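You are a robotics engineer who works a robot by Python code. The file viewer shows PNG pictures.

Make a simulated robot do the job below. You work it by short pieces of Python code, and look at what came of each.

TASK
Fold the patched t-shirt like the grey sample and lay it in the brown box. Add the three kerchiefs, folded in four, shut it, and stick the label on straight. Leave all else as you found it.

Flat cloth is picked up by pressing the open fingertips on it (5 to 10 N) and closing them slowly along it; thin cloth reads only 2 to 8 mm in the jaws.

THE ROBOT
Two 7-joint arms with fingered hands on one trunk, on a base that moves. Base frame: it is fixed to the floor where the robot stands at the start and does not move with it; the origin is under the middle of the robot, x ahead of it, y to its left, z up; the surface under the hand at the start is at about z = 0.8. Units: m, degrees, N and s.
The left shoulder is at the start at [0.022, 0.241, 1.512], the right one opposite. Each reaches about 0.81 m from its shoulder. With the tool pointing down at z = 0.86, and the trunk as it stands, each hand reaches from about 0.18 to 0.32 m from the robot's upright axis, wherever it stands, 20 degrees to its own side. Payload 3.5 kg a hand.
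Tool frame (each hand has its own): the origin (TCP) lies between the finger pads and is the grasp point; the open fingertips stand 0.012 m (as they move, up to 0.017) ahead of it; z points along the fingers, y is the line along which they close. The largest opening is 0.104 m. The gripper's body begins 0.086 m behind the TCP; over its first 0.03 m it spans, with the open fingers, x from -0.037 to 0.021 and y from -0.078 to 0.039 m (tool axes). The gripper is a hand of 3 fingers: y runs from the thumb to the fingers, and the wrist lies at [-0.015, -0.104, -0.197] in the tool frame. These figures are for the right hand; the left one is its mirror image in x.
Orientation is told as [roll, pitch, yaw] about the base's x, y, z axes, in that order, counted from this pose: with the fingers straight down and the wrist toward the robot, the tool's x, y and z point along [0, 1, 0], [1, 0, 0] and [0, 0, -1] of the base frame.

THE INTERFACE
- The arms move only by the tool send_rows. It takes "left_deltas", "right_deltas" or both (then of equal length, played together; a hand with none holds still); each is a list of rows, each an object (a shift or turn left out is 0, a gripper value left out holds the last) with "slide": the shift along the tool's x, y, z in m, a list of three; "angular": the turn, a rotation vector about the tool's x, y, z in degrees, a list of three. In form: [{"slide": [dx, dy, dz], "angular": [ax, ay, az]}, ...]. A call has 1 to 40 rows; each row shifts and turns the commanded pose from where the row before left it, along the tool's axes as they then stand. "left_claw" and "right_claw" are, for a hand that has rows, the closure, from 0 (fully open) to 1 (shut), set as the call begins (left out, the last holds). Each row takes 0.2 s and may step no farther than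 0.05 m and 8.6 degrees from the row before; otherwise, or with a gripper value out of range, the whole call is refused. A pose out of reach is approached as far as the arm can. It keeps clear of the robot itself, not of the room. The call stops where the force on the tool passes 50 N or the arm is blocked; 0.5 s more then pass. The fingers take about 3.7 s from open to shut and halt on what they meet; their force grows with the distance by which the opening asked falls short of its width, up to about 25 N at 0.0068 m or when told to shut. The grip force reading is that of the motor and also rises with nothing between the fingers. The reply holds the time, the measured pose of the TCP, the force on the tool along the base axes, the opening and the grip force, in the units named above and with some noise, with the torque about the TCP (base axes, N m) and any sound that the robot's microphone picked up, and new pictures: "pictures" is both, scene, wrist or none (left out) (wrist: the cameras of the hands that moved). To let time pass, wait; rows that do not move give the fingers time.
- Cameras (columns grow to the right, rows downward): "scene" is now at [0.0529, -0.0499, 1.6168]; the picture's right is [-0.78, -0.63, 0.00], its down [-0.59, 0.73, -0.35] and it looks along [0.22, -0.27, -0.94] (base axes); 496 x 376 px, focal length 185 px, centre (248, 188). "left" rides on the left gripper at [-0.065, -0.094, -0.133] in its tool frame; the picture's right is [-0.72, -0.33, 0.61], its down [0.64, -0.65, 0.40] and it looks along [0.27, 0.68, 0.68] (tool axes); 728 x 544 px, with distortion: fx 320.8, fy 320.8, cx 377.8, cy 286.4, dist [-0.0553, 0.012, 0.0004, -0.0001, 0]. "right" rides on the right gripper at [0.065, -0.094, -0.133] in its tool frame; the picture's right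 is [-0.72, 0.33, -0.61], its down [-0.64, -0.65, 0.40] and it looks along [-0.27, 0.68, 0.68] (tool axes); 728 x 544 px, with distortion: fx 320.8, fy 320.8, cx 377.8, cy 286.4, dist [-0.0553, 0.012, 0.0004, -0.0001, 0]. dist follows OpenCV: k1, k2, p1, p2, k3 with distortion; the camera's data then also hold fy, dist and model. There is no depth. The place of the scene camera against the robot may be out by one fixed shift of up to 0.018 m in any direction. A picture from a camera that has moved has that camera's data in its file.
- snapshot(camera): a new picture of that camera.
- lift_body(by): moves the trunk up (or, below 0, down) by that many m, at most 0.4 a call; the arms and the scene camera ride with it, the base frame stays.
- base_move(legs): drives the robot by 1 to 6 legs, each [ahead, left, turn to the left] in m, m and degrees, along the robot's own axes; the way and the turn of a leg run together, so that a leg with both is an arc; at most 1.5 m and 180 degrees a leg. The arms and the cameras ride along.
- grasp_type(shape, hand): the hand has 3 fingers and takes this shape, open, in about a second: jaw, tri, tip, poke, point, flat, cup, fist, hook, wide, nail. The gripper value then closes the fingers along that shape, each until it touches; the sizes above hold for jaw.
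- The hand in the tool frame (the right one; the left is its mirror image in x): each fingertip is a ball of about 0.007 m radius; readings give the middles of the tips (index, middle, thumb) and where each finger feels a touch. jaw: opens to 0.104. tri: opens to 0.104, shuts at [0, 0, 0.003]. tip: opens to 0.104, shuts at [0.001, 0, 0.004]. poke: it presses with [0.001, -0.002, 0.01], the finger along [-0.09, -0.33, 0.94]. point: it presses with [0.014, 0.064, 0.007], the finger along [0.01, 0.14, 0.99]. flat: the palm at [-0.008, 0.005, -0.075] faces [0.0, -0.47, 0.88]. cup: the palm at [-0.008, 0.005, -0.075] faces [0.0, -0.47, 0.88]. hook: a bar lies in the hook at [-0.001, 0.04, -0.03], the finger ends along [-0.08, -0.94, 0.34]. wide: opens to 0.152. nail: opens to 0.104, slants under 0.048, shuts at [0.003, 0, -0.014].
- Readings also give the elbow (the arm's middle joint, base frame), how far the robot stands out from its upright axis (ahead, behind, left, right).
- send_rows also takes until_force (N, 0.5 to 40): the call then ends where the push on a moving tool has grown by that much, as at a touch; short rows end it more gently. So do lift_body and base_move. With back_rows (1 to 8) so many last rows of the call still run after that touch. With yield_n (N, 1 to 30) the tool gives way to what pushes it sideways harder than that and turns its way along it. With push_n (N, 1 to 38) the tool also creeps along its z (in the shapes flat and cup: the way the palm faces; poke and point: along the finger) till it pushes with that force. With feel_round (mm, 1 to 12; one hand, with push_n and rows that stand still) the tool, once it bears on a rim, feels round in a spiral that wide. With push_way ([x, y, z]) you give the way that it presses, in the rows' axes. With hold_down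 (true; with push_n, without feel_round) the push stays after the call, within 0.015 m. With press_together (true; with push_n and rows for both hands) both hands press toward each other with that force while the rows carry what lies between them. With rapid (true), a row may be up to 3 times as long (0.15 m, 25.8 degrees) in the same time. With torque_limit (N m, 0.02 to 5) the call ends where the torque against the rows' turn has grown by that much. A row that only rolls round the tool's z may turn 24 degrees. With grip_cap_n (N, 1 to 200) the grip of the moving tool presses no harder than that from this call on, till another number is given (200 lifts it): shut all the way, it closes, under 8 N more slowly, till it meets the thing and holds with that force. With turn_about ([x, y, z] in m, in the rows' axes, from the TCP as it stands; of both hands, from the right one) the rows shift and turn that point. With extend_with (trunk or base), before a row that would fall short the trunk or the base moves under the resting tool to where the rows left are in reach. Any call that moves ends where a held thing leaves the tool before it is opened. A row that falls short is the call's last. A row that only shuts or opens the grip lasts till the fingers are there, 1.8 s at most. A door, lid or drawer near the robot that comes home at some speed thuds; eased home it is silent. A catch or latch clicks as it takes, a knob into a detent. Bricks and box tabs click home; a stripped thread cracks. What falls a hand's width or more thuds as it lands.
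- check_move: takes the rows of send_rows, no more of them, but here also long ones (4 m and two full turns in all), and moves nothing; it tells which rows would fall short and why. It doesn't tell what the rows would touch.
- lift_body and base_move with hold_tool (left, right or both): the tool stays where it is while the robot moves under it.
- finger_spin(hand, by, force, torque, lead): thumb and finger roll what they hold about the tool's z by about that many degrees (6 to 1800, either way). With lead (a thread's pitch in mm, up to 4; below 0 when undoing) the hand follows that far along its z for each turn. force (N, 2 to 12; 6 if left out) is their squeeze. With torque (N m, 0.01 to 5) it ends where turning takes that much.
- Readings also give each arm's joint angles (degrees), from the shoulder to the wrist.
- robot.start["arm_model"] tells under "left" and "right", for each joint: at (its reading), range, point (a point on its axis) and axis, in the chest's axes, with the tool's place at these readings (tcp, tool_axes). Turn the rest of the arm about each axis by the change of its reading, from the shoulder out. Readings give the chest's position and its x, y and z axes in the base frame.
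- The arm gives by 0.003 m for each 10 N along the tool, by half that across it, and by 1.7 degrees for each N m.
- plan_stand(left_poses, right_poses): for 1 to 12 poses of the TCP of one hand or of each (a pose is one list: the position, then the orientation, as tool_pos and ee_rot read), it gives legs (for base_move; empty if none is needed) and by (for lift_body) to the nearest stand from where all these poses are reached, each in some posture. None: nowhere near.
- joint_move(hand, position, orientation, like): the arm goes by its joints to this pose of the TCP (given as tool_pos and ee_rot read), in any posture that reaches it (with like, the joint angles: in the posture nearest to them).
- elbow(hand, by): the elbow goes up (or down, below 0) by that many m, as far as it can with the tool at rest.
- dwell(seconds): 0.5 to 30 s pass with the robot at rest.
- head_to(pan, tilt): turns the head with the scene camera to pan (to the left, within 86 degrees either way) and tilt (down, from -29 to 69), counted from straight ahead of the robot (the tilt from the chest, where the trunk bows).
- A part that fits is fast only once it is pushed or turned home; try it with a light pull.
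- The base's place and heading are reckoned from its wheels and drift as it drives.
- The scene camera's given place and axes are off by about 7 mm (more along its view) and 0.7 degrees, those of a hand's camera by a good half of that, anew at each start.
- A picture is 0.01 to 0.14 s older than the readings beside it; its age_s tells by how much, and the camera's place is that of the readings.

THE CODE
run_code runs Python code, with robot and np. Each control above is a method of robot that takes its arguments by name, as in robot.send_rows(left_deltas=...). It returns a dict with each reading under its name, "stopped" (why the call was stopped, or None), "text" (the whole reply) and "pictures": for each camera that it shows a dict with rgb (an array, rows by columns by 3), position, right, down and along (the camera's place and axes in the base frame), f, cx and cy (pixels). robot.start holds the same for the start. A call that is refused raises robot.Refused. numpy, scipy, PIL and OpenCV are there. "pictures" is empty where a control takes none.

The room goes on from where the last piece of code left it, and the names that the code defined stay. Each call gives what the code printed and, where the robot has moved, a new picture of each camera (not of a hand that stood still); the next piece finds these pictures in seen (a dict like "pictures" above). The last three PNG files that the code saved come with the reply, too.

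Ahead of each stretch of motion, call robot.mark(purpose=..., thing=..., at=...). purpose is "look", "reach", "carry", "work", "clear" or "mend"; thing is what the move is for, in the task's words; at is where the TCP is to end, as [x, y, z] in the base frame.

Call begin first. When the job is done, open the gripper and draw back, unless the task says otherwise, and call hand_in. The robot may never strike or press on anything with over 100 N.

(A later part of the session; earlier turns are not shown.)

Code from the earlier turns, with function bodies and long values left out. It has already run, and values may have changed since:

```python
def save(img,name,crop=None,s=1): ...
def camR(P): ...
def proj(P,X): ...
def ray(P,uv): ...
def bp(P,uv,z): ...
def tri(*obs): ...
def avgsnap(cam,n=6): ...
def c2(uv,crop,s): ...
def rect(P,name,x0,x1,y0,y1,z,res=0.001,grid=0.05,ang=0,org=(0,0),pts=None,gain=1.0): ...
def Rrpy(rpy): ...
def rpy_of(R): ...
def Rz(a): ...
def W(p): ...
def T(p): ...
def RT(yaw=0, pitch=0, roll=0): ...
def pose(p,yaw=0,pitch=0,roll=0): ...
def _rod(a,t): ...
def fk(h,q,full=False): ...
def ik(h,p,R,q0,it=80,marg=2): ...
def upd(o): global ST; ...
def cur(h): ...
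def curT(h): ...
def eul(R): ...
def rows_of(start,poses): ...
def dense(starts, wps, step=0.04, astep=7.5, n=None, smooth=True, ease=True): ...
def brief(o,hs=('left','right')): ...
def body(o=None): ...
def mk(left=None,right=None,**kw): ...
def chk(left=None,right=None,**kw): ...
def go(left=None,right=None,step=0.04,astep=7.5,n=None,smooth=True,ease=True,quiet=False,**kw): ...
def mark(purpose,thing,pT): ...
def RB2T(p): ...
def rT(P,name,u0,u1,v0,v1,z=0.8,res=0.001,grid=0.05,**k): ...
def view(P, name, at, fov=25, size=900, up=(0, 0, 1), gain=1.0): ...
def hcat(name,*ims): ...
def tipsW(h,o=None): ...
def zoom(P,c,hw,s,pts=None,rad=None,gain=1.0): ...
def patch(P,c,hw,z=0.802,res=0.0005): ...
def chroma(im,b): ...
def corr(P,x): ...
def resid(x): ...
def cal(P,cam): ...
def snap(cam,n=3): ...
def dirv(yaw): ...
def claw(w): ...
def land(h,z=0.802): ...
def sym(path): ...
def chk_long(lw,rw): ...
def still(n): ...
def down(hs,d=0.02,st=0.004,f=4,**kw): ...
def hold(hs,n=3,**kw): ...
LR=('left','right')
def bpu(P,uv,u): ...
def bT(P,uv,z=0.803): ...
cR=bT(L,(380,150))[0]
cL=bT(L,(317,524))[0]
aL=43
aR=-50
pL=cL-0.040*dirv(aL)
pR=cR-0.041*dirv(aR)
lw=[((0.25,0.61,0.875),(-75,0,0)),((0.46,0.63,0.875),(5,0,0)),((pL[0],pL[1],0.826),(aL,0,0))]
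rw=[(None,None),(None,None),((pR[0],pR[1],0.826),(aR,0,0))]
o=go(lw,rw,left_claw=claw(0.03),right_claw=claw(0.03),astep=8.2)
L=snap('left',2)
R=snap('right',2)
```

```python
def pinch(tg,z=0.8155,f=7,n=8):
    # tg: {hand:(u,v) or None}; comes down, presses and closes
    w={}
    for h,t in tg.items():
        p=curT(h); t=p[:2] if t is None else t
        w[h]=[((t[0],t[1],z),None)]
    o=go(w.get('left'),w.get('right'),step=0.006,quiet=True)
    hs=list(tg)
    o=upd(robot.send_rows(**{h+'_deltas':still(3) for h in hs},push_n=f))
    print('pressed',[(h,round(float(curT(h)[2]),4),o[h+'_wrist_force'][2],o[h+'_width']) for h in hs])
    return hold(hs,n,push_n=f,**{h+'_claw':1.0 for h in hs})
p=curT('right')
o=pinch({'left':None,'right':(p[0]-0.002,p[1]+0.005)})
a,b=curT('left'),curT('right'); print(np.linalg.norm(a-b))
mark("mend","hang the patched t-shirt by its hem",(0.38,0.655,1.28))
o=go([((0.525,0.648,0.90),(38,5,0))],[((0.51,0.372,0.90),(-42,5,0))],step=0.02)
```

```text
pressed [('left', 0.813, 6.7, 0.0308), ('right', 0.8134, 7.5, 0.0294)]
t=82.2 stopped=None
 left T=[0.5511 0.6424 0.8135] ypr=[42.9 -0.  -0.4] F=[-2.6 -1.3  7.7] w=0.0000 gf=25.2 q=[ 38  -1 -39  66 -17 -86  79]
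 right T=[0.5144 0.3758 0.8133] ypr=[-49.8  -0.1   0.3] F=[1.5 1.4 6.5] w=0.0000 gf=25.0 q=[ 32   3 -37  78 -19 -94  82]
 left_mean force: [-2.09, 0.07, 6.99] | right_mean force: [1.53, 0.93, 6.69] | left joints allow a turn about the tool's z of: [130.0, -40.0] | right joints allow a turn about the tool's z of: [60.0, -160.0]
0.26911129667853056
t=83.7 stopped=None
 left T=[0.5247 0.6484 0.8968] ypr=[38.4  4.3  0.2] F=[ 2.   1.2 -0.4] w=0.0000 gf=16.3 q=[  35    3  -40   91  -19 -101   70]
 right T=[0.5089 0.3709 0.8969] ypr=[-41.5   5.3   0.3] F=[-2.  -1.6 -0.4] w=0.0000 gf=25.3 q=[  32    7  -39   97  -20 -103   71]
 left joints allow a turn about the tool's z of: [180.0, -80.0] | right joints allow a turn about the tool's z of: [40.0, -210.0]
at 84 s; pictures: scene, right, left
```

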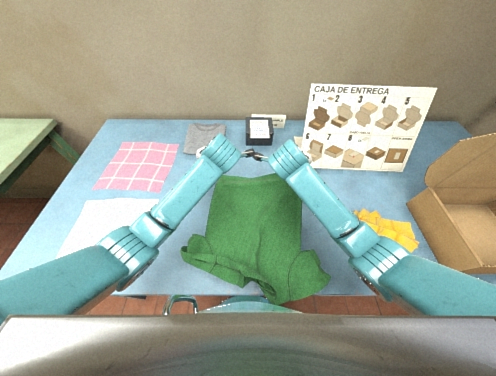

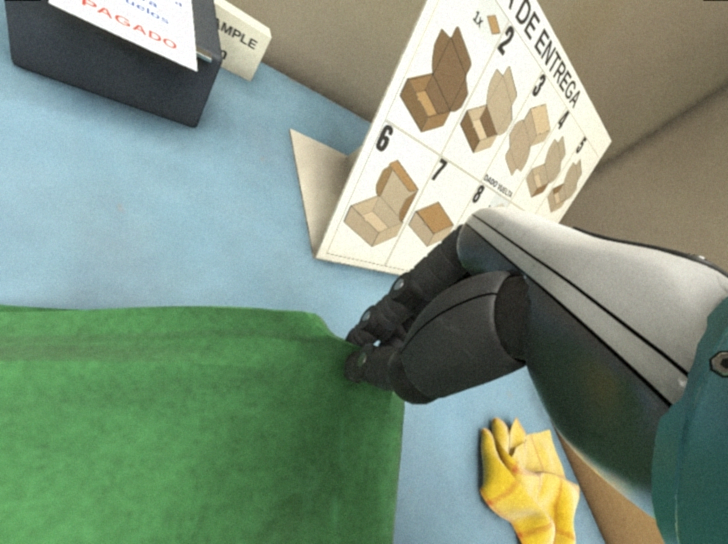

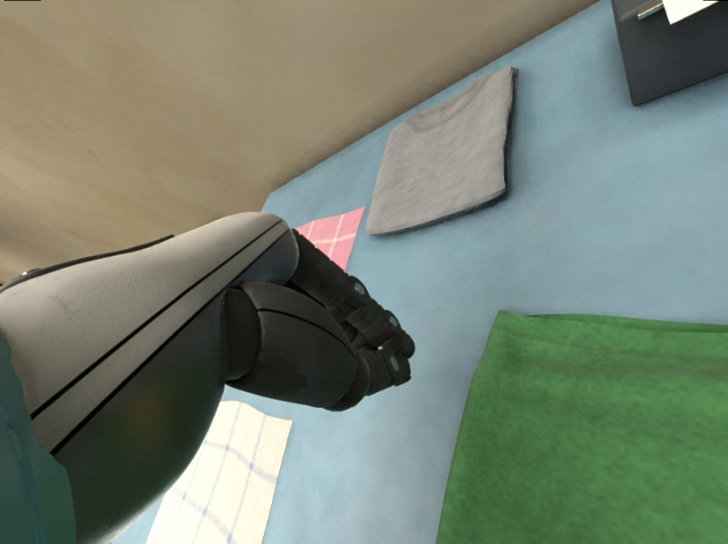

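```python
L=snap('left',3);S=snap('scene',3)
rT(L,'a.png',0.42,0.66,0.42,0.72,z=0.803,res=0.0004,grid=0.02,gain=1.3)
rT(S,'b.png',0.1,0.7,0.2,0.85,z=0.803,res=0.0008)
print(bT(L,[(499,311),(470,400),(441,540),(620,318)]))
```

```text
[[0.5897 0.6333 0.803 ]
 [0.5221 0.6486 0.803 ]
 [0.4345 0.6562 0.803 ]
 [0.5798 0.5576 0.803 ]]
at 85 s; pictures: a.png, b.png
```

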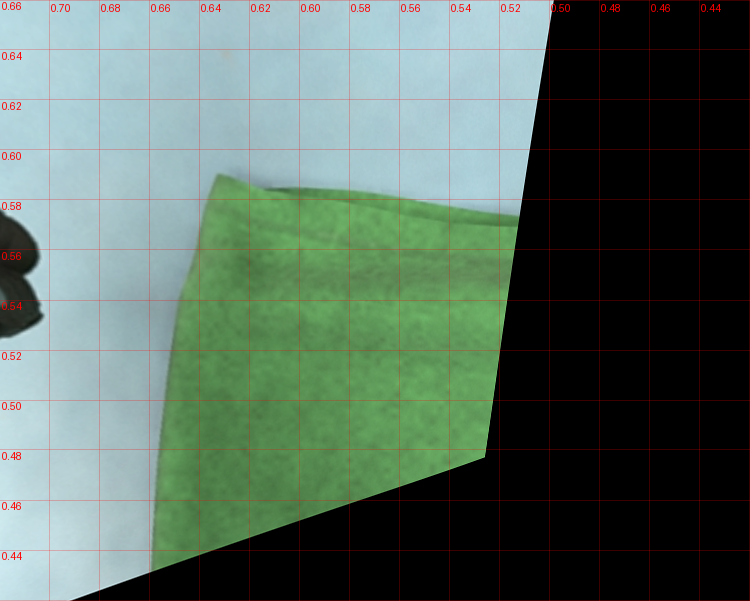

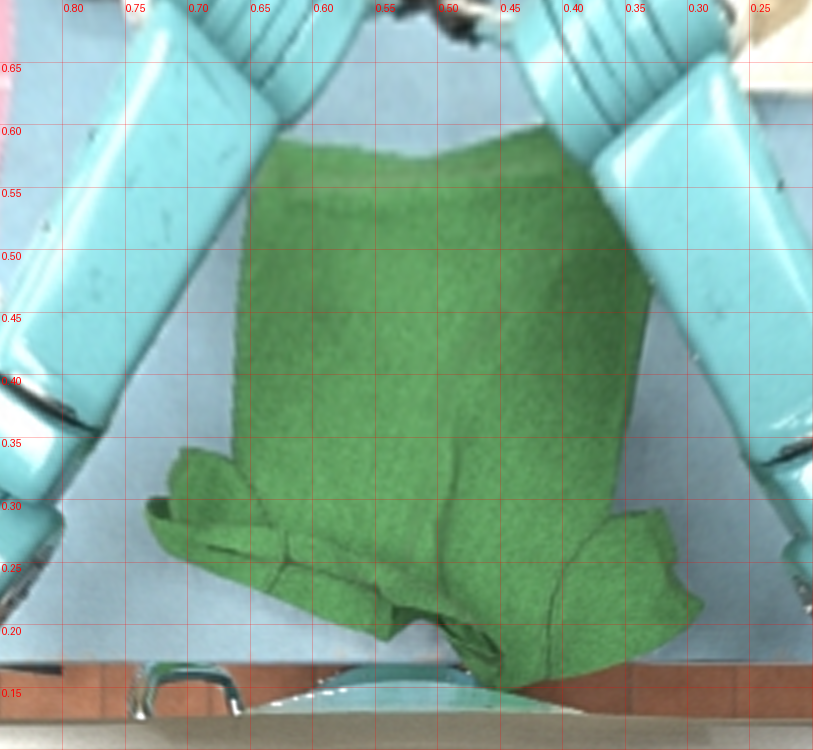

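```python
mark("mend","the patched t-shirt's left hem corner",(0.554,0.607,0.813))
o=go([((0.554,0.607,0.826),(20,0,0))],[((0.515,0.368,0.87),(-20,3,0))],step=0.025,left_claw=claw(0.04),right_claw=1.0)
o=pinch({'left':None},n=9)
mark("mend","hang the patched t-shirt by its hem",(0.38,0.645,1.28))
o=go([((0.52,0.625,0.92),(20,8,0))],[((0.51,0.375,0.92),(-20,8,0))],step=0.02)
```

```text
t=85.9 stopped=None
 left T=[0.5549 0.6067 0.8253] ypr=[19.7  0.5  0.2] F=[-0.8  0.3  0.7] w=0.0398 gf=0.1 q=[ 38   2 -44  73  -9 -78  62]
 right T=[0.5153 0.3686 0.8698] ypr=[-21.    2.5  -0.3] F=[0.  0.2 0.5] w=0.0000 gf=25.0 q=[ 30  16 -40  99  -6 -88  58]
 left joints allow a turn about the tool's z of: [110.0, -50.0] | right joints allow a turn about the tool's z of: [110.0, -160.0]
pressed [('left', 0.8133, 6.8, 0.0403)]
t=91.9 stopped=None
 left T=[0.5553 0.6064 0.8136] ypr=[19.8  0.6 -0. ] F=[-0.9 -0.3  6.9] w=0.0000 gf=25.3 q=[ 38   2 -44  71 -10 -76  63]
 left_mean force: [-1.22, 0.08, 6.89] | right_mean force: [0.29, 0.29, 0.54] | left joints allow a turn about the tool's z of: [110.0, -50.0]
t=94.1 stopped=None
 left T=[0.52   0.6248 0.9174] ypr=[19.7  8.1  0.1] F=[-0.4  0.  -0.8] w=0.0000 gf=24.9 q=[ 34   9 -44 101 -14 -94  60]
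 right T=[0.5105 0.3749 0.9203] ypr=[-20.2   7.9  -0.1] F=[-0.5  0.3 -0.3] w=0.0000 gf=24.9 q=[ 31  16 -40 108 -10 -94  57]
 left joints allow a turn about the tool's z of: [190.0, -60.0] | right joints allow a turn about the tool's z of: [60.0, -240.0]
at 95 s; pictures: scene, right, left
```

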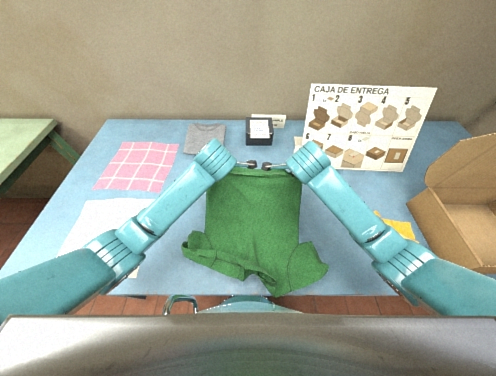

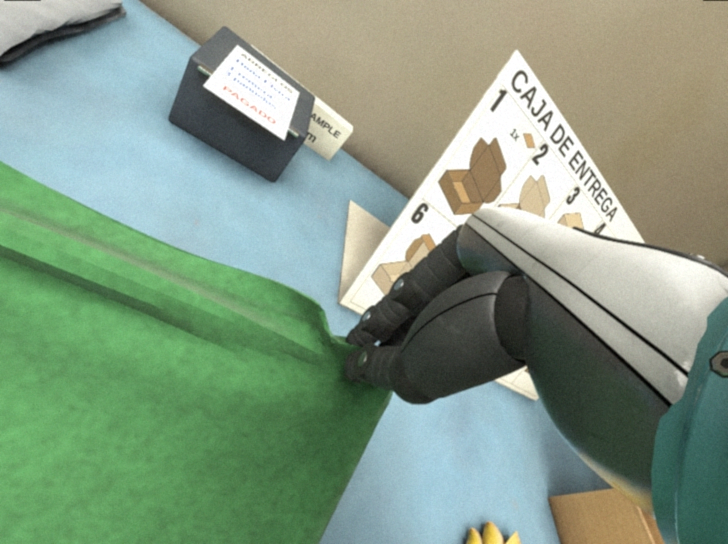

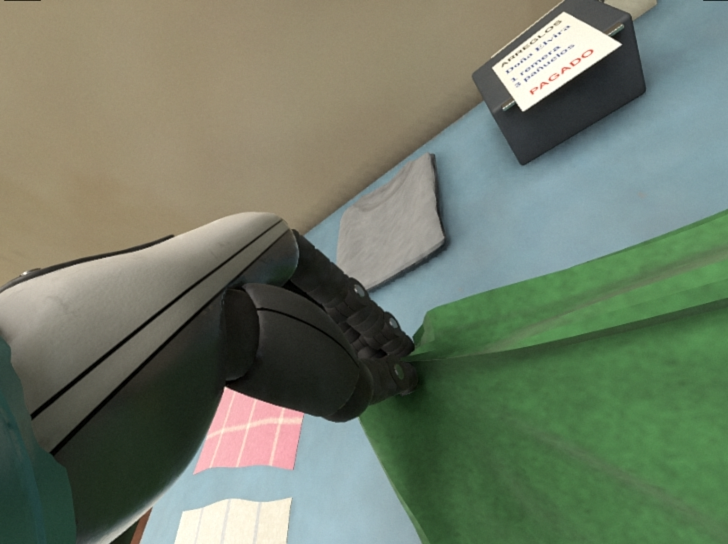

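```python
vc=0.50
l2,r2=sym([(0.47,0.125,1.02,12,25,0),(0.44,0.125,1.14,0,45,0),(0.44,0.125,1.285,-5,62,0)])
o=chk(l2,r2,step=0.025)
if 'every row' in o['text']:
    o=go(l2,r2,step=0.025,left_claw=1.0,right_claw=1.0); body()
    S=snap('scene',3); save(S,'a.png',(130,40,370,300),4)
```

```text
16 rows: left hand would fall short: row 9, 10, 11, 12, 13, 15 (row 9: joint 4 at its end (1 is at the shoulder); short by 0.003 m and 1.0 degrees; the last pose is in reach with the trunk moved by -0.15 m; with extend_with the robot looks for a place from which the rows are in reach)
right hand would fall short: row 8, 9, 10, 11, 12, 13, 15 (row 8: joint 4 at its end (1 is at the shoulder); short by 0.011 m and 2.0 degrees; the last pose is in reach with the trunk moved by 0.15 m; with extend_with the robot looks for a place from which the rows are in reach)
left fingertips at the last pose, as now bent (base frame): [[0.656, 0.387, 1.286], [0.662, 0.401, 1.284], [0.652, 0.396, 1.274]]
right fingertips at the last pose, as now bent (base frame): [[0.559, 0.172, 1.284], [0.554, 0.154, 1.285], [0.551, 0.168, 1.274]]
at 98 s; pictures: scene
```

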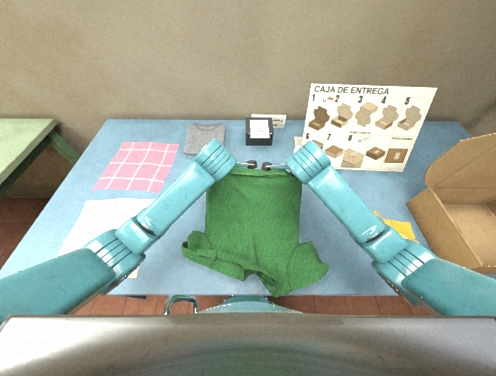

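```python
l2,r2=sym([(0.49,0.125,1.02,12,25,0),(0.485,0.125,1.14,0,45,0),(0.49,0.125,1.27,-5,55,0)])
o=chk(l2,r2,step=0.025)
if 'every row' in o['text']:
    mark("mend","hang the patched t-shirt by its hem",(0.49,0.625,1.27))
    o=go(l2,r2,step=0.025,left_claw=1.0,right_claw=1.0); body()
    S=snap('scene',3); save(S,'a.png',(130,40,370,300),4)
```

```text
15 rows: right hand would fall short: row 11, 12 (row 11: joint 4 at its end (1 is at the shoulder); short by 0.018 m and 2.0 degrees; the last pose is in reach with the trunk moved by 0.05 m; with extend_with the robot looks for a place from which the rows are in reach)
left fingertips at the last pose, as now bent (base frame): [[0.702, 0.367, 1.27], [0.707, 0.381, 1.269], [0.697, 0.377, 1.259]]
right fingertips at the last pose, as now bent (base frame): [[0.605, 0.152, 1.269], [0.6, 0.134, 1.27], [0.596, 0.148, 1.259]]
at 101 s; pictures: scene
```

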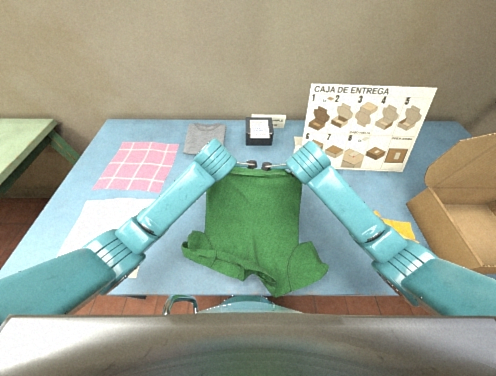

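```python
l2,r2=sym([(0.51,0.125,1.02,12,25,0),(0.515,0.125,1.14,0,42,0),(0.52,0.125,1.27,-5,52,0)])
o=chk(l2,r2,step=0.025)
if 'every row' in o['text']:
    mark("mend","hang the patched t-shirt by its hem",(0.52,0.625,1.27))
    o=go(l2,r2,step=0.025,left_claw=1.0,right_claw=1.0); body()
    S=snap('scene',3); save(S,'a.png',(130,40,370,300),4)
```

```text
15 rows: every row is in reach
left fingertips at the last pose, as now bent (base frame): [[0.729, 0.355, 1.269], [0.735, 0.369, 1.269], [0.724, 0.365, 1.259]]
right fingertips at the last pose, as now bent (base frame): [[0.632, 0.14, 1.269], [0.627, 0.122, 1.269], [0.623, 0.137, 1.26]]
t=104.1 stopped=None
 left T=[0.5206 0.6244 1.2694] ypr=[-5.2 51.6  0.2] F=[ 1.  -0.  -3.1] w=0.0000 gf=25.2 q=[ 58  18 -38 134  -6 -92  40]
 right T=[0.5192 0.3763 1.269 ] ypr=[ 5.3 52.  -0.1] F=[-0.6  0.5 -1.6] w=0.0000 gf=25.2 q=[ 55  28 -32 138   2 -87  42]
 left joints allow a turn about the tool's z of: [270.0, -70.0] | right joints allow a turn about the tool's z of: [80.0, -260.0]
base T [-0.004  0.525  0.   ] hd 0.1 chest T [0.029 0.525 1.261] axes [[0.9115, -0.4019, -0.0876], [0.4034, 0.915, -0.0001], [0.0801, -0.0353, 0.9962]] travel [-0.355, 0.399] out [0.54, 0.24, 0.39, 0.44] elbows [0.295 0.843 1.1  ] [0.272 0.154 1.101]
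at 106 s; pictures: scene, right, left, a.png
```

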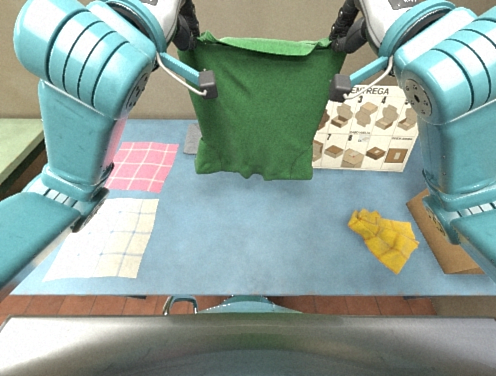

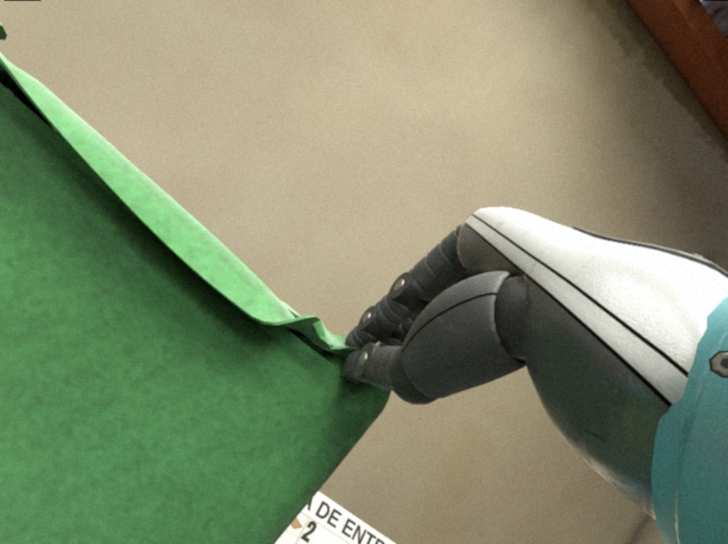

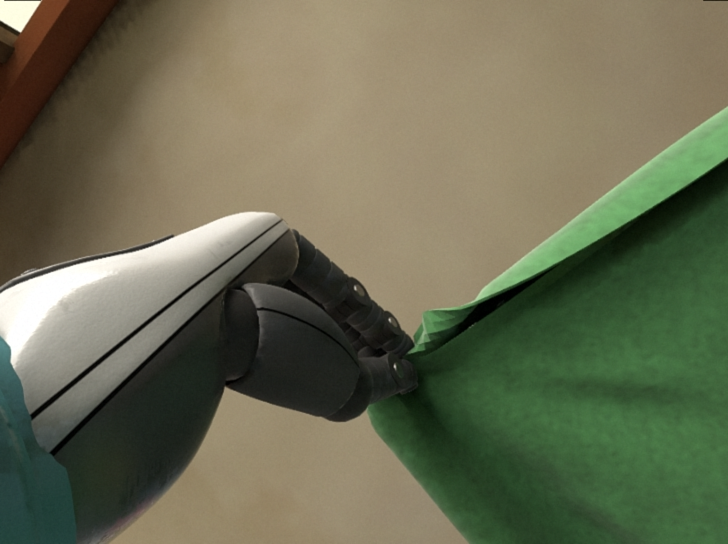

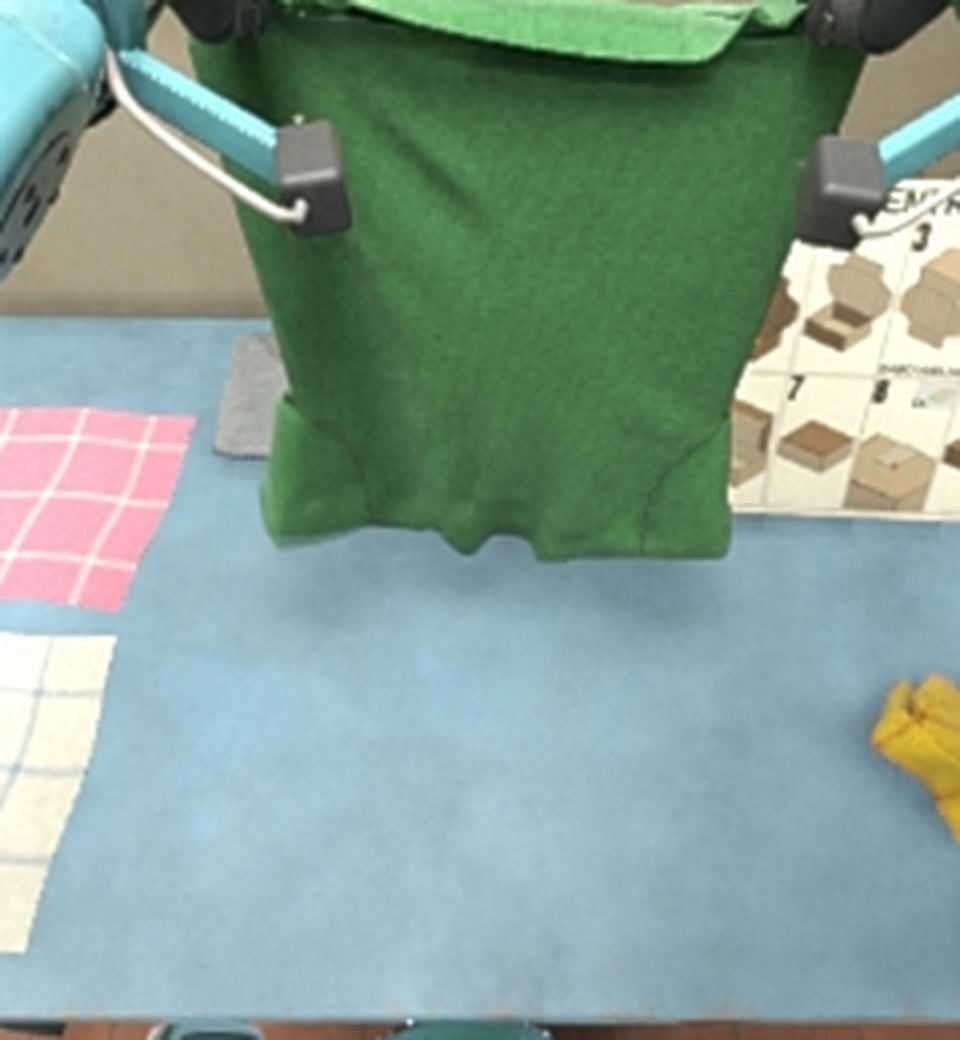

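```python
print(bpu(S,[(130+465/4,40+553/4),(130+540/4,40+560/4),(130+283/4,40+547/4),(130+725/4,40+555/4),(130+287/4,40+398/4),(130+728/4,40+415/4)],0.52))
mark("mend","lay the patched t-shirt flat, face down",(0.15,0.625,1.27))
o=upd(robot.base_move(legs=[[-0.37,0,0]])); body(); brief(o)
S=snap('scene',4); save(S,'a.png',(170,110,330,210),8)
```

```text
[[0.52   0.532  0.8707]
 [0.52   0.4654 0.8611]
 [0.52   0.69   0.8779]
 [0.52   0.3032 0.8697]
 [0.52   0.6539 1.0425]
 [0.52   0.3473 1.0298]]
base T [-0.37   0.525  0.   ] hd 0.2 chest T [-0.337  0.524  1.261] axes [[0.9141, -0.3961, -0.0871], [0.3976, 0.9175, 0.0], [0.0799, -0.0346, 0.9962]] travel [-0.355, 0.399] out [0.54, 0.24, 0.39, 0.44] elbows [-0.073  0.843  1.099] [-0.092  0.154  1.101]
t=109.0 stopped=None
 left T=[0.1534 0.626  1.2695] ypr=[-4.8 51.7  0.2] F=[ 1.4 -0.2 -2.9] w=0.0000 gf=25.2 q=[ 58  18 -38 134  -6 -92  40]
 right T=[0.154  0.3777 1.2695] ypr=[ 5.7 52.1 -0.1] F=[-0.2  0.4 -1.4] w=0.0000 gf=24.5 q=[ 55  28 -32 138   2 -87  42]
at 113 s; pictures: scene, right, left, a.png
```

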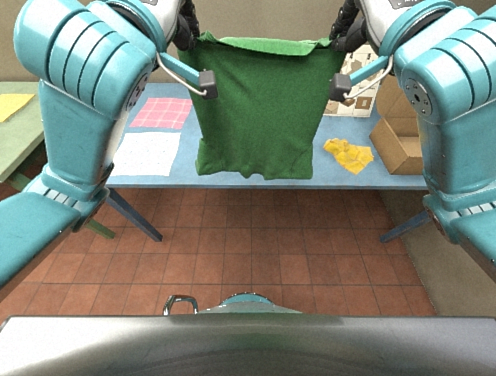

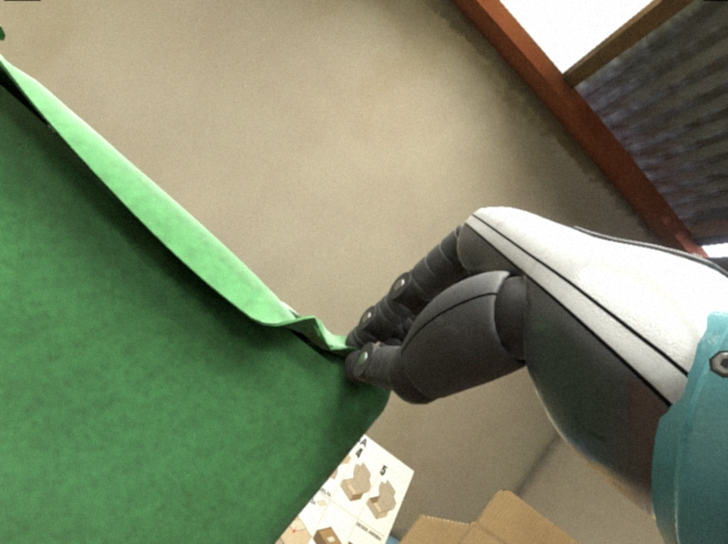

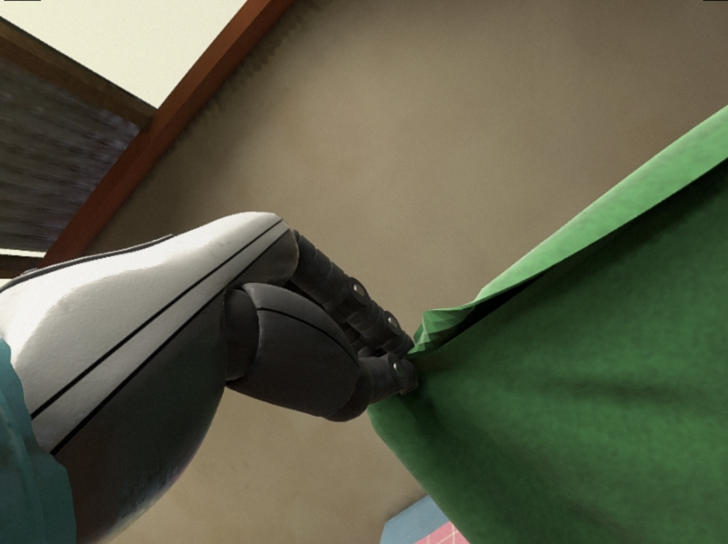

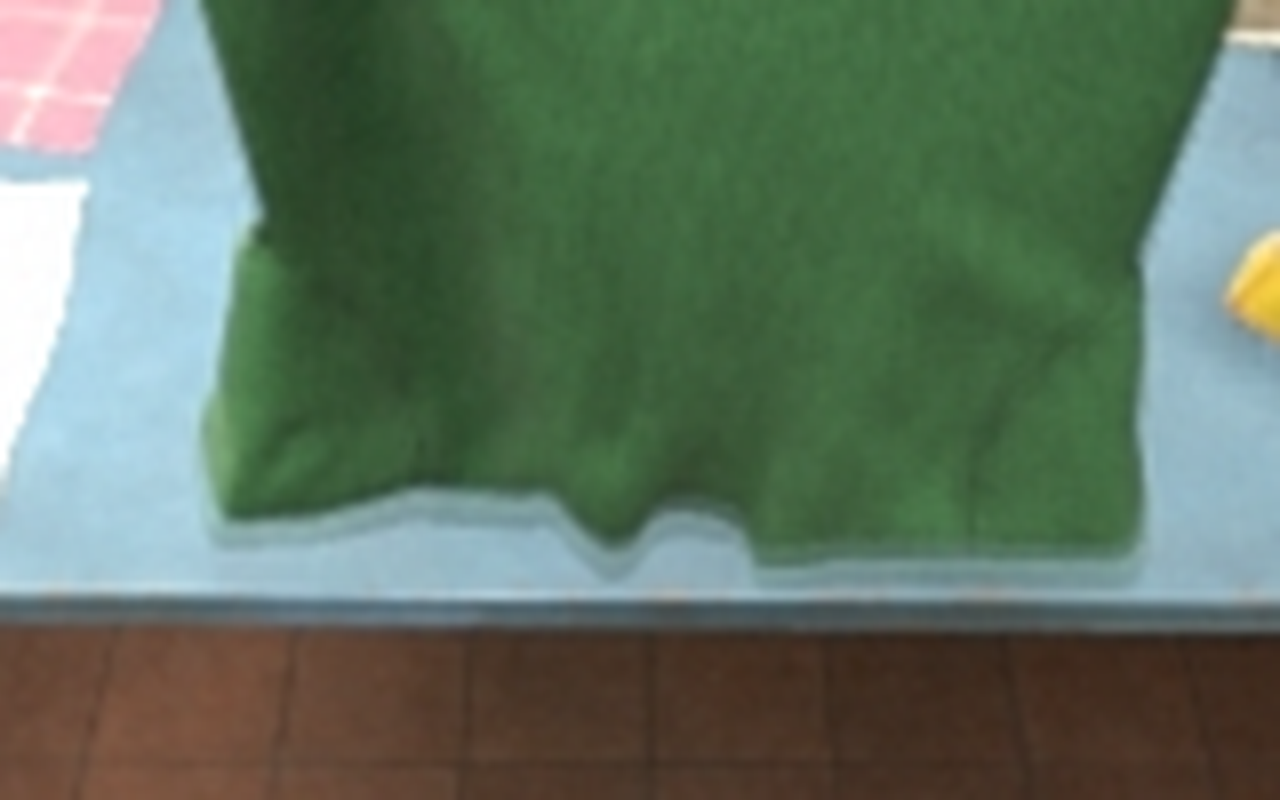

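```python
l2,r2=sym([(0.16,0.125,1.21,-3,48,0),(0.225,0.125,1.165,0,44,0),(0.325,0.125,1.075,0,38,0)])
o=chk(l2,r2,step=0.02)
if 'every row' in o['text']:
    mark("mend","lay the patched t-shirt flat, face down",(0.585,0.625,0.82))
    o=go(l2,r2,step=0.02,left_claw=1.0,right_claw=1.0)
    S=snap('scene',2); save(S,'a.png',(160,90,340,220),7)
```

```text
14 rows: every row is in reach
left fingertips at the last pose, as now bent (base frame): [[0.552, 0.434, 1.074], [0.555, 0.449, 1.073], [0.544, 0.444, 1.066]]
right fingertips at the last pose, as now bent (base frame): [[0.454, 0.217, 1.073], [0.447, 0.2, 1.074], [0.443, 0.215, 1.067]]
t=116.2 stopped=None
 left T=[0.3253 0.6248 1.0744] ypr=[-0.1 38.  -0. ] F=[-0.2 -0.5 -1.6] w=0.0000 gf=24.7 q=[ 54  13 -44  85 -11 -58  50]
 right T=[0.3251 0.3752 1.075 ] ypr=[ 0.2 38.1 -0.1] F=[-0.4  0.5 -0.6] w=0.0000 gf=24.8 q=[ 51  20 -40  89  -6 -55  47]
 left joints allow a turn about the tool's z of: [120.0, -100.0] | right joints allow a turn about the tool's z of: [120.0, -130.0]
at 117 s; pictures: scene, right, left, a.png
```

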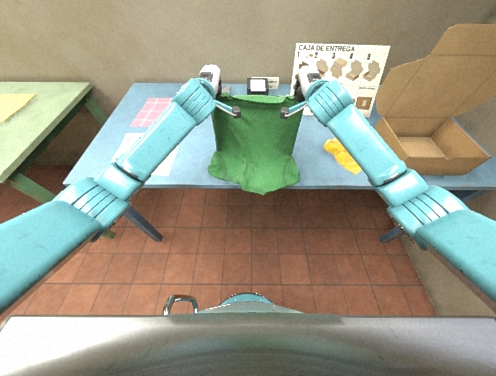

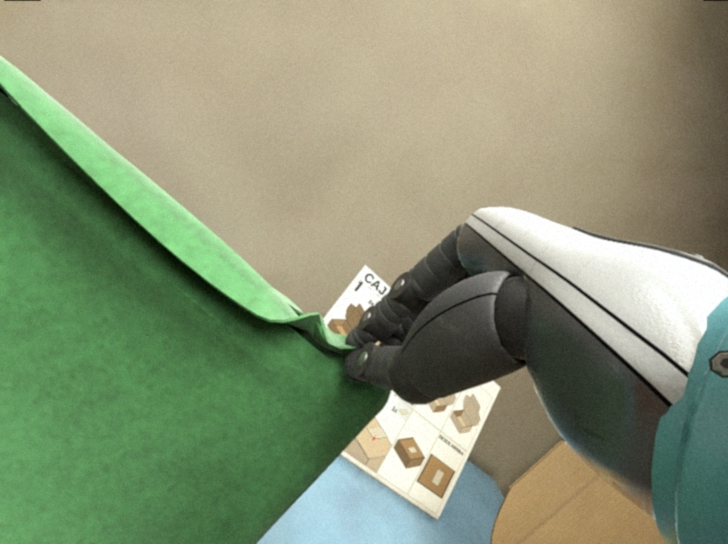

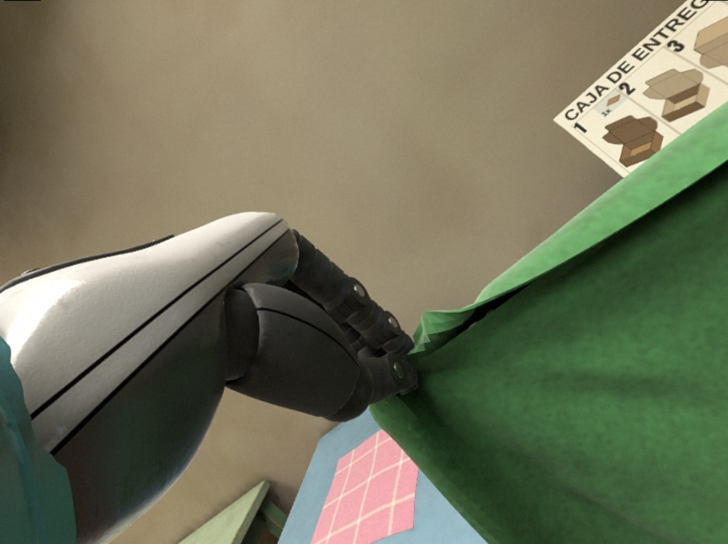

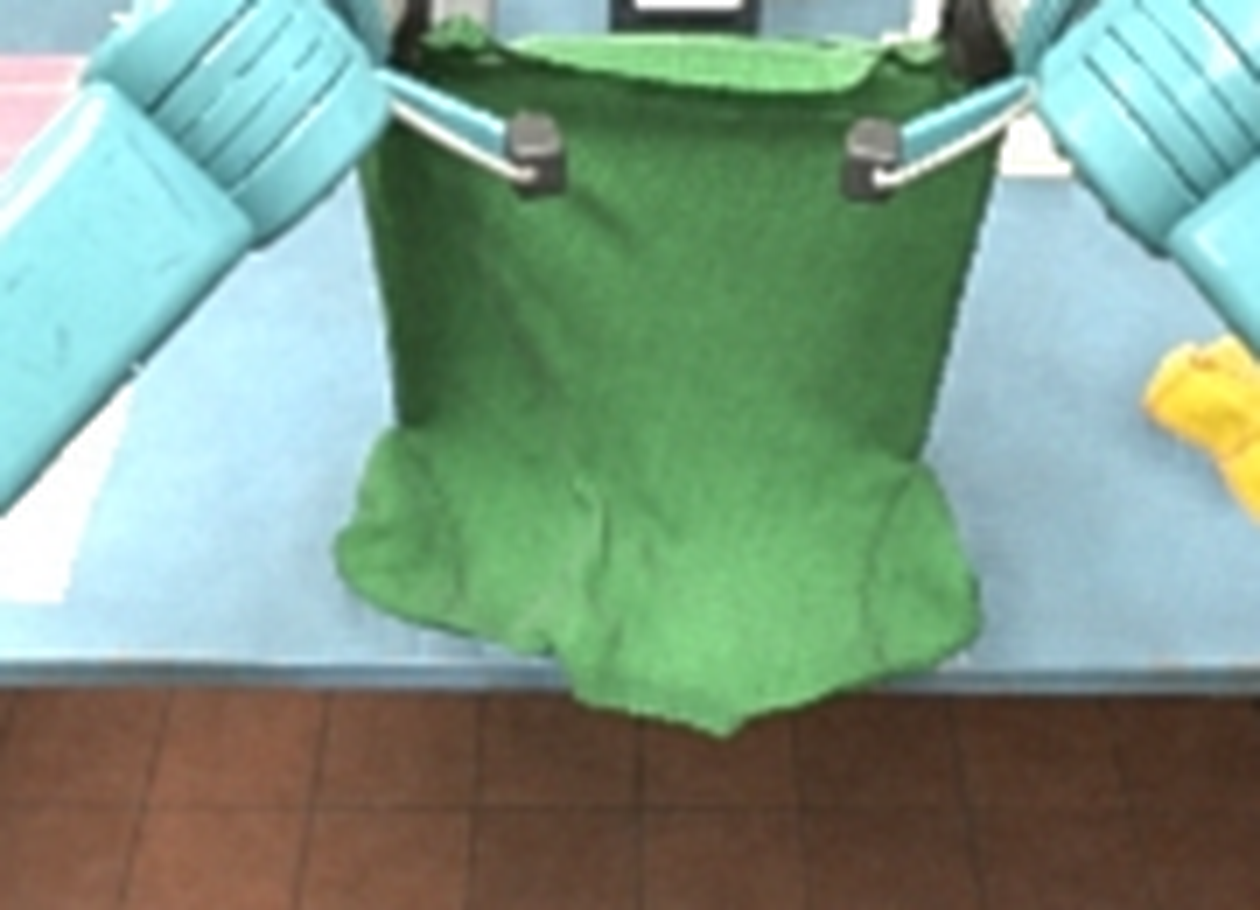

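```python
S=snap('scene',8); rT(S,'a.png',0.08,0.42,0.22,0.78,z=0.806,res=0.0005,gain=1.1)
```

```text
at 117 s; pictures: a.png
```

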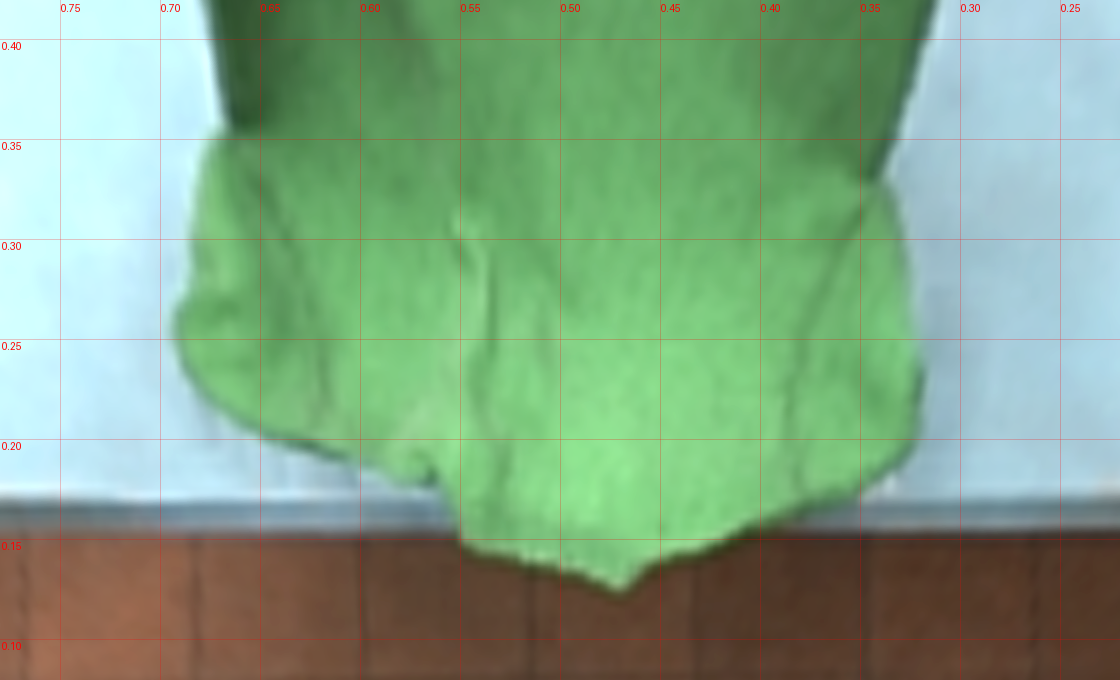

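```python
o=upd(robot.base_move(legs=[[0.21,0,0]],hold_tool='both')); body(); brief(o)
if not o['stopped']:
    l2=[((0.47,0.628,0.935),(10,22,0))]; r2=[((0.48,0.378,0.935),(-10,22,0))]
    o=chk(l2,r2,step=0.02)
    if 'every row' in o['text']:
        o=go(l2,r2,step=0.02,left_claw=1.0,right_claw=1.0)
        o=upd(robot.base_move(legs=[[0.15,0,0]],hold_tool='both')); body(); brief(o)
S=snap('scene',3); rT(S,'a.png',0.1,0.7,0.2,0.85,z=0.804,res=0.0007)
```

```text
base T [-0.16   0.527  0.   ] hd 0.1 chest T [-0.129  0.526  1.261] axes [[0.914, -0.3962, -0.0874], [0.3977, 0.9175, 0.0], [0.0802, -0.0348, 0.9962]] travel [-0.355, 0.399] out [0.5, 0.24, 0.4, 0.45] elbows [0.036 0.86  1.011] [0.014 0.146 1.02 ]
t=121.6 stopped=None
 left T=[0.3225 0.6256 1.0742] ypr=[-0.1 38.1 -0. ] F=[ 1.  -0.2 -1.8] w=0.0000 gf=24.8 q=[ 32  22 -49 135 -23 -87  50]
 right T=[0.323  0.3761 1.0749] ypr=[ 0.2 38.2 -0.1] F=[ 0.3  0.3 -0.6] w=0.0000 gf=25.0 q=[ 28  31 -41 139 -17 -82  50]
11 rows: every row is in reach
left fingertips at the last pose, as now bent (base frame): [[0.686, 0.379, 0.932], [0.687, 0.394, 0.932], [0.675, 0.388, 0.928]]
right fingertips at the last pose, as now bent (base frame): [[0.597, 0.157, 0.932], [0.587, 0.141, 0.933], [0.585, 0.157, 0.929]]
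t=124.7 stopped=None
 left T=[0.4697 0.6277 0.9349] ypr=[10.  22.3  0.2] F=[-0.4 -0.5 -0.5] w=0.0000 gf=25.0 q=[ 42   8 -45  83 -16 -69  57]
 right T=[0.48   0.3781 0.9351] ypr=[-10.2  22.    0.1] F=[-0.5  0.2  0.2] w=0.0000 gf=25.2 q=[ 42  14 -41  85 -12 -66  54]
 left joints allow a turn about the tool's z of: [130.0, -80.0] | right joints allow a turn about the tool's z of: [90.0, -120.0]
base T [-0.014  0.527  0.   ] hd 0.4 chest T [0.017 0.526 1.261] axes [[0.9142, -0.3957, -0.0871], [0.3972, 0.9177, 0.0], [0.0799, -0.0346, 0.9962]] travel [-0.356, 0.399] out [0.52, 0.24, 0.37, 0.42] elbows [0.151 0.833 0.987] [0.141 0.183 0.994]
t=128.9 stopped=None
 left T=[0.4661 0.6276 0.9347] ypr=[10.  21.9  0.3] F=[ 0.5  0.  -0.8] w=0.0000 gf=25.3 q=[ 24  17 -50 117 -26 -87  59]
 right T=[0.4763 0.378  0.935 ] ypr=[-10.1  22.   -0. ] F=[0.1 0.4 0. ] w=0.0000 gf=25.4 q=[ 22  24 -44 120 -20 -82  58]
at 130 s; pictures: scene, right, left, a.png
```

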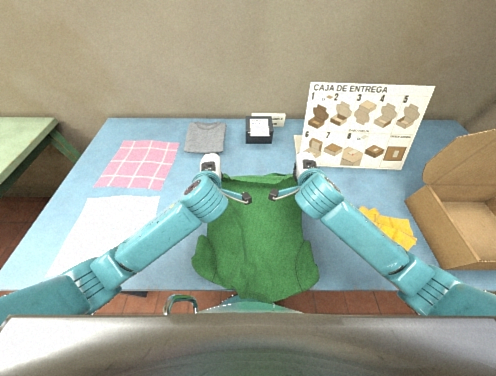

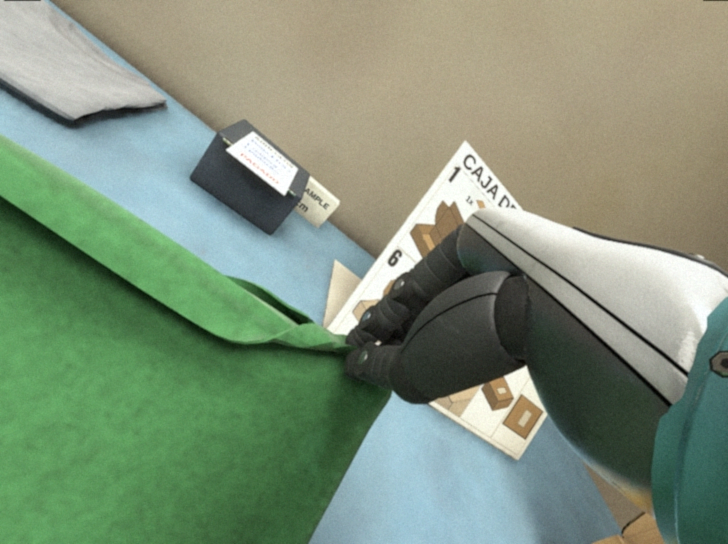

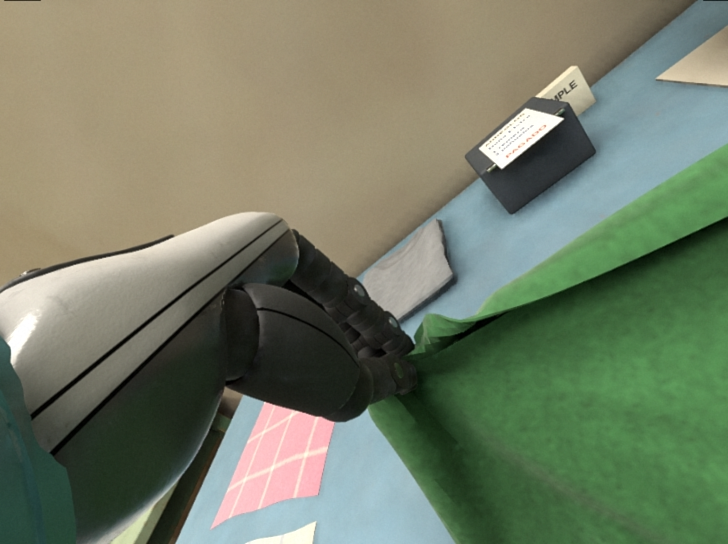

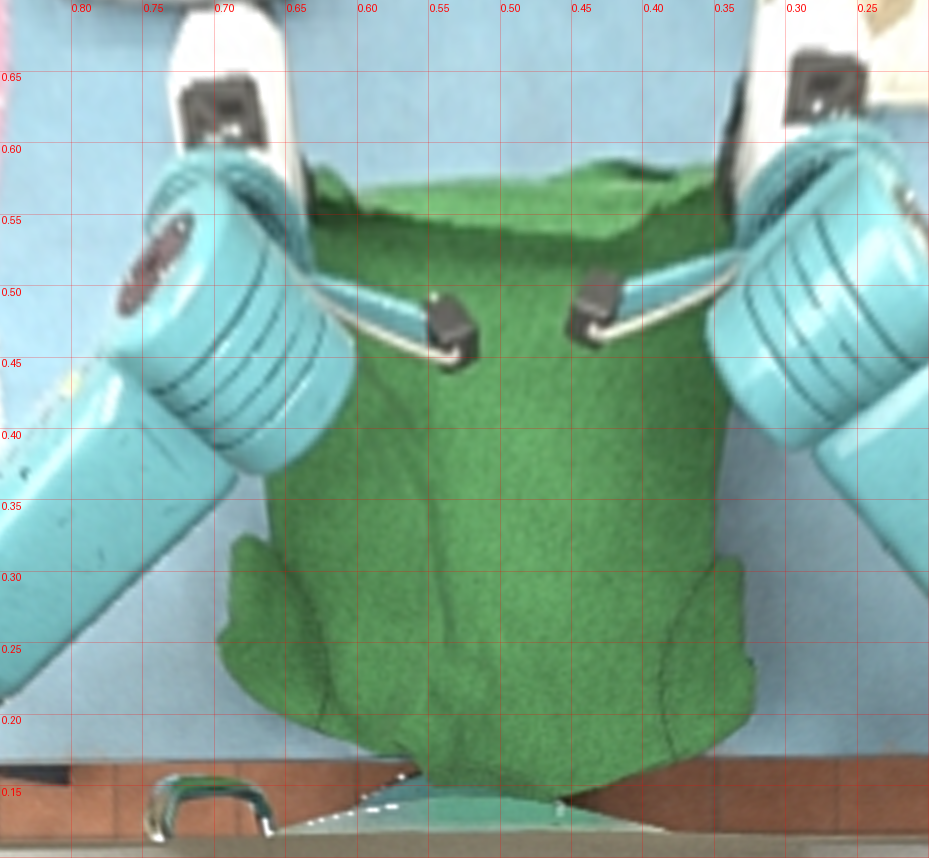

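```python
l2=[((0.535,0.63,0.87),(12,10,0)),((0.578,0.631,0.819),(15,0,0))]; r2=[((0.548,0.38,0.87),(-12,10,0)),((0.594,0.38,0.819),(-15,0,0))]
o=chk(l2,r2,step=0.02)
if 'every row' in o['text']:
    o=go(l2,r2,step=0.018,left_claw=1.0,right_claw=1.0)
    mark("clear","the patched t-shirt",(0.56,0.68,0.90))
    o=hold(LR,4,left_claw=claw(0.04),right_claw=claw(0.04))
    o=go([((0.585,0.635,0.85),(15,0,0)),((0.53,0.69,0.90),(-25,0,0))],[((0.60,0.378,0.85),(-15,0,0)),((0.48,0.36,0.92),(25,0,0))],step=0.03,left_claw=claw(0.03),right_claw=claw(0.036))
S=snap('scene',4); rT(S,'a.png',0.1,0.7,0.2,0.85,z=0.804,res=0.0007)
L=snap('left',3);R=snap('right',3)
```

```text
9 rows: every row is in reach
left fingertips at the last pose, as now bent (base frame): [[0.785, 0.339, 0.815], [0.785, 0.354, 0.816], [0.773, 0.347, 0.816]]
right fingertips at the last pose, as now bent (base frame): [[0.702, 0.113, 0.815], [0.691, 0.099, 0.816], [0.69, 0.115, 0.816]]
t=132.9 stopped=None
 left T=[0.5778 0.6307 0.8195] ypr=[14.9 -0.   0.1] F=[-1.2 -0.7  1.2] w=0.0000 gf=24.7 q=[ 42   3 -40  64  -4 -69  54]
 right T=[0.5944 0.3799 0.819 ] ypr=[-14.8  -0.    0. ] F=[-0.1  0.3  0.3] w=0.0000 gf=25.2 q=[ 43   7 -38  63   0 -66  50]
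 left joints allow a turn about the tool's z of: [80.0, -40.0] | right joints allow a turn about the tool's z of: [50.0, -80.0]
t=135.2 stopped=None
 left T=[0.5778 0.6311 0.819 ] ypr=[14.9 -0.   0.1] F=[-1.1 -0.   0.8] w=0.0403 gf=0.1 q=[ 42   3 -40  64  -4 -69  54]
 right T=[0.5946 0.3798 0.8191] ypr=[-14.9  -0.    0. ] F=[-0.1  0.1  0.3] w=0.0398 gf=0.0 q=[ 43   7 -38  64   0 -66  50]
 left_mean force: [-0.97, 0.08, 0.68] | right_mean force: [0.02, 0.19, 0.36] | left joints allow a turn about the tool's z of: [80.0, -40.0] | right joints allow a turn about the tool's z of: [50.0, -80.0]
t=137.1 stopped=None
 left T=[0.53   0.6899 0.9002] ypr=[-24.9   0.2   0. ] F=[-0.1 -0.2  0.3] w=0.0302 gf=0.0 q=[ 39  28 -37  94  35 -69  11]
 right T=[0.4795 0.3605 0.9199] ypr=[25.1  0.2 -0.2] F=[0.3 0.7 0.3] w=0.0367 gf=0.0 q=[ 33  33 -35 110  34 -75  18]
 left joints allow a turn about the tool's z of: [90.0, -140.0] | right joints allow a turn about the tool's z of: [90.0, -180.0]
at 137 s; pictures: scene, right, left, a.png
```

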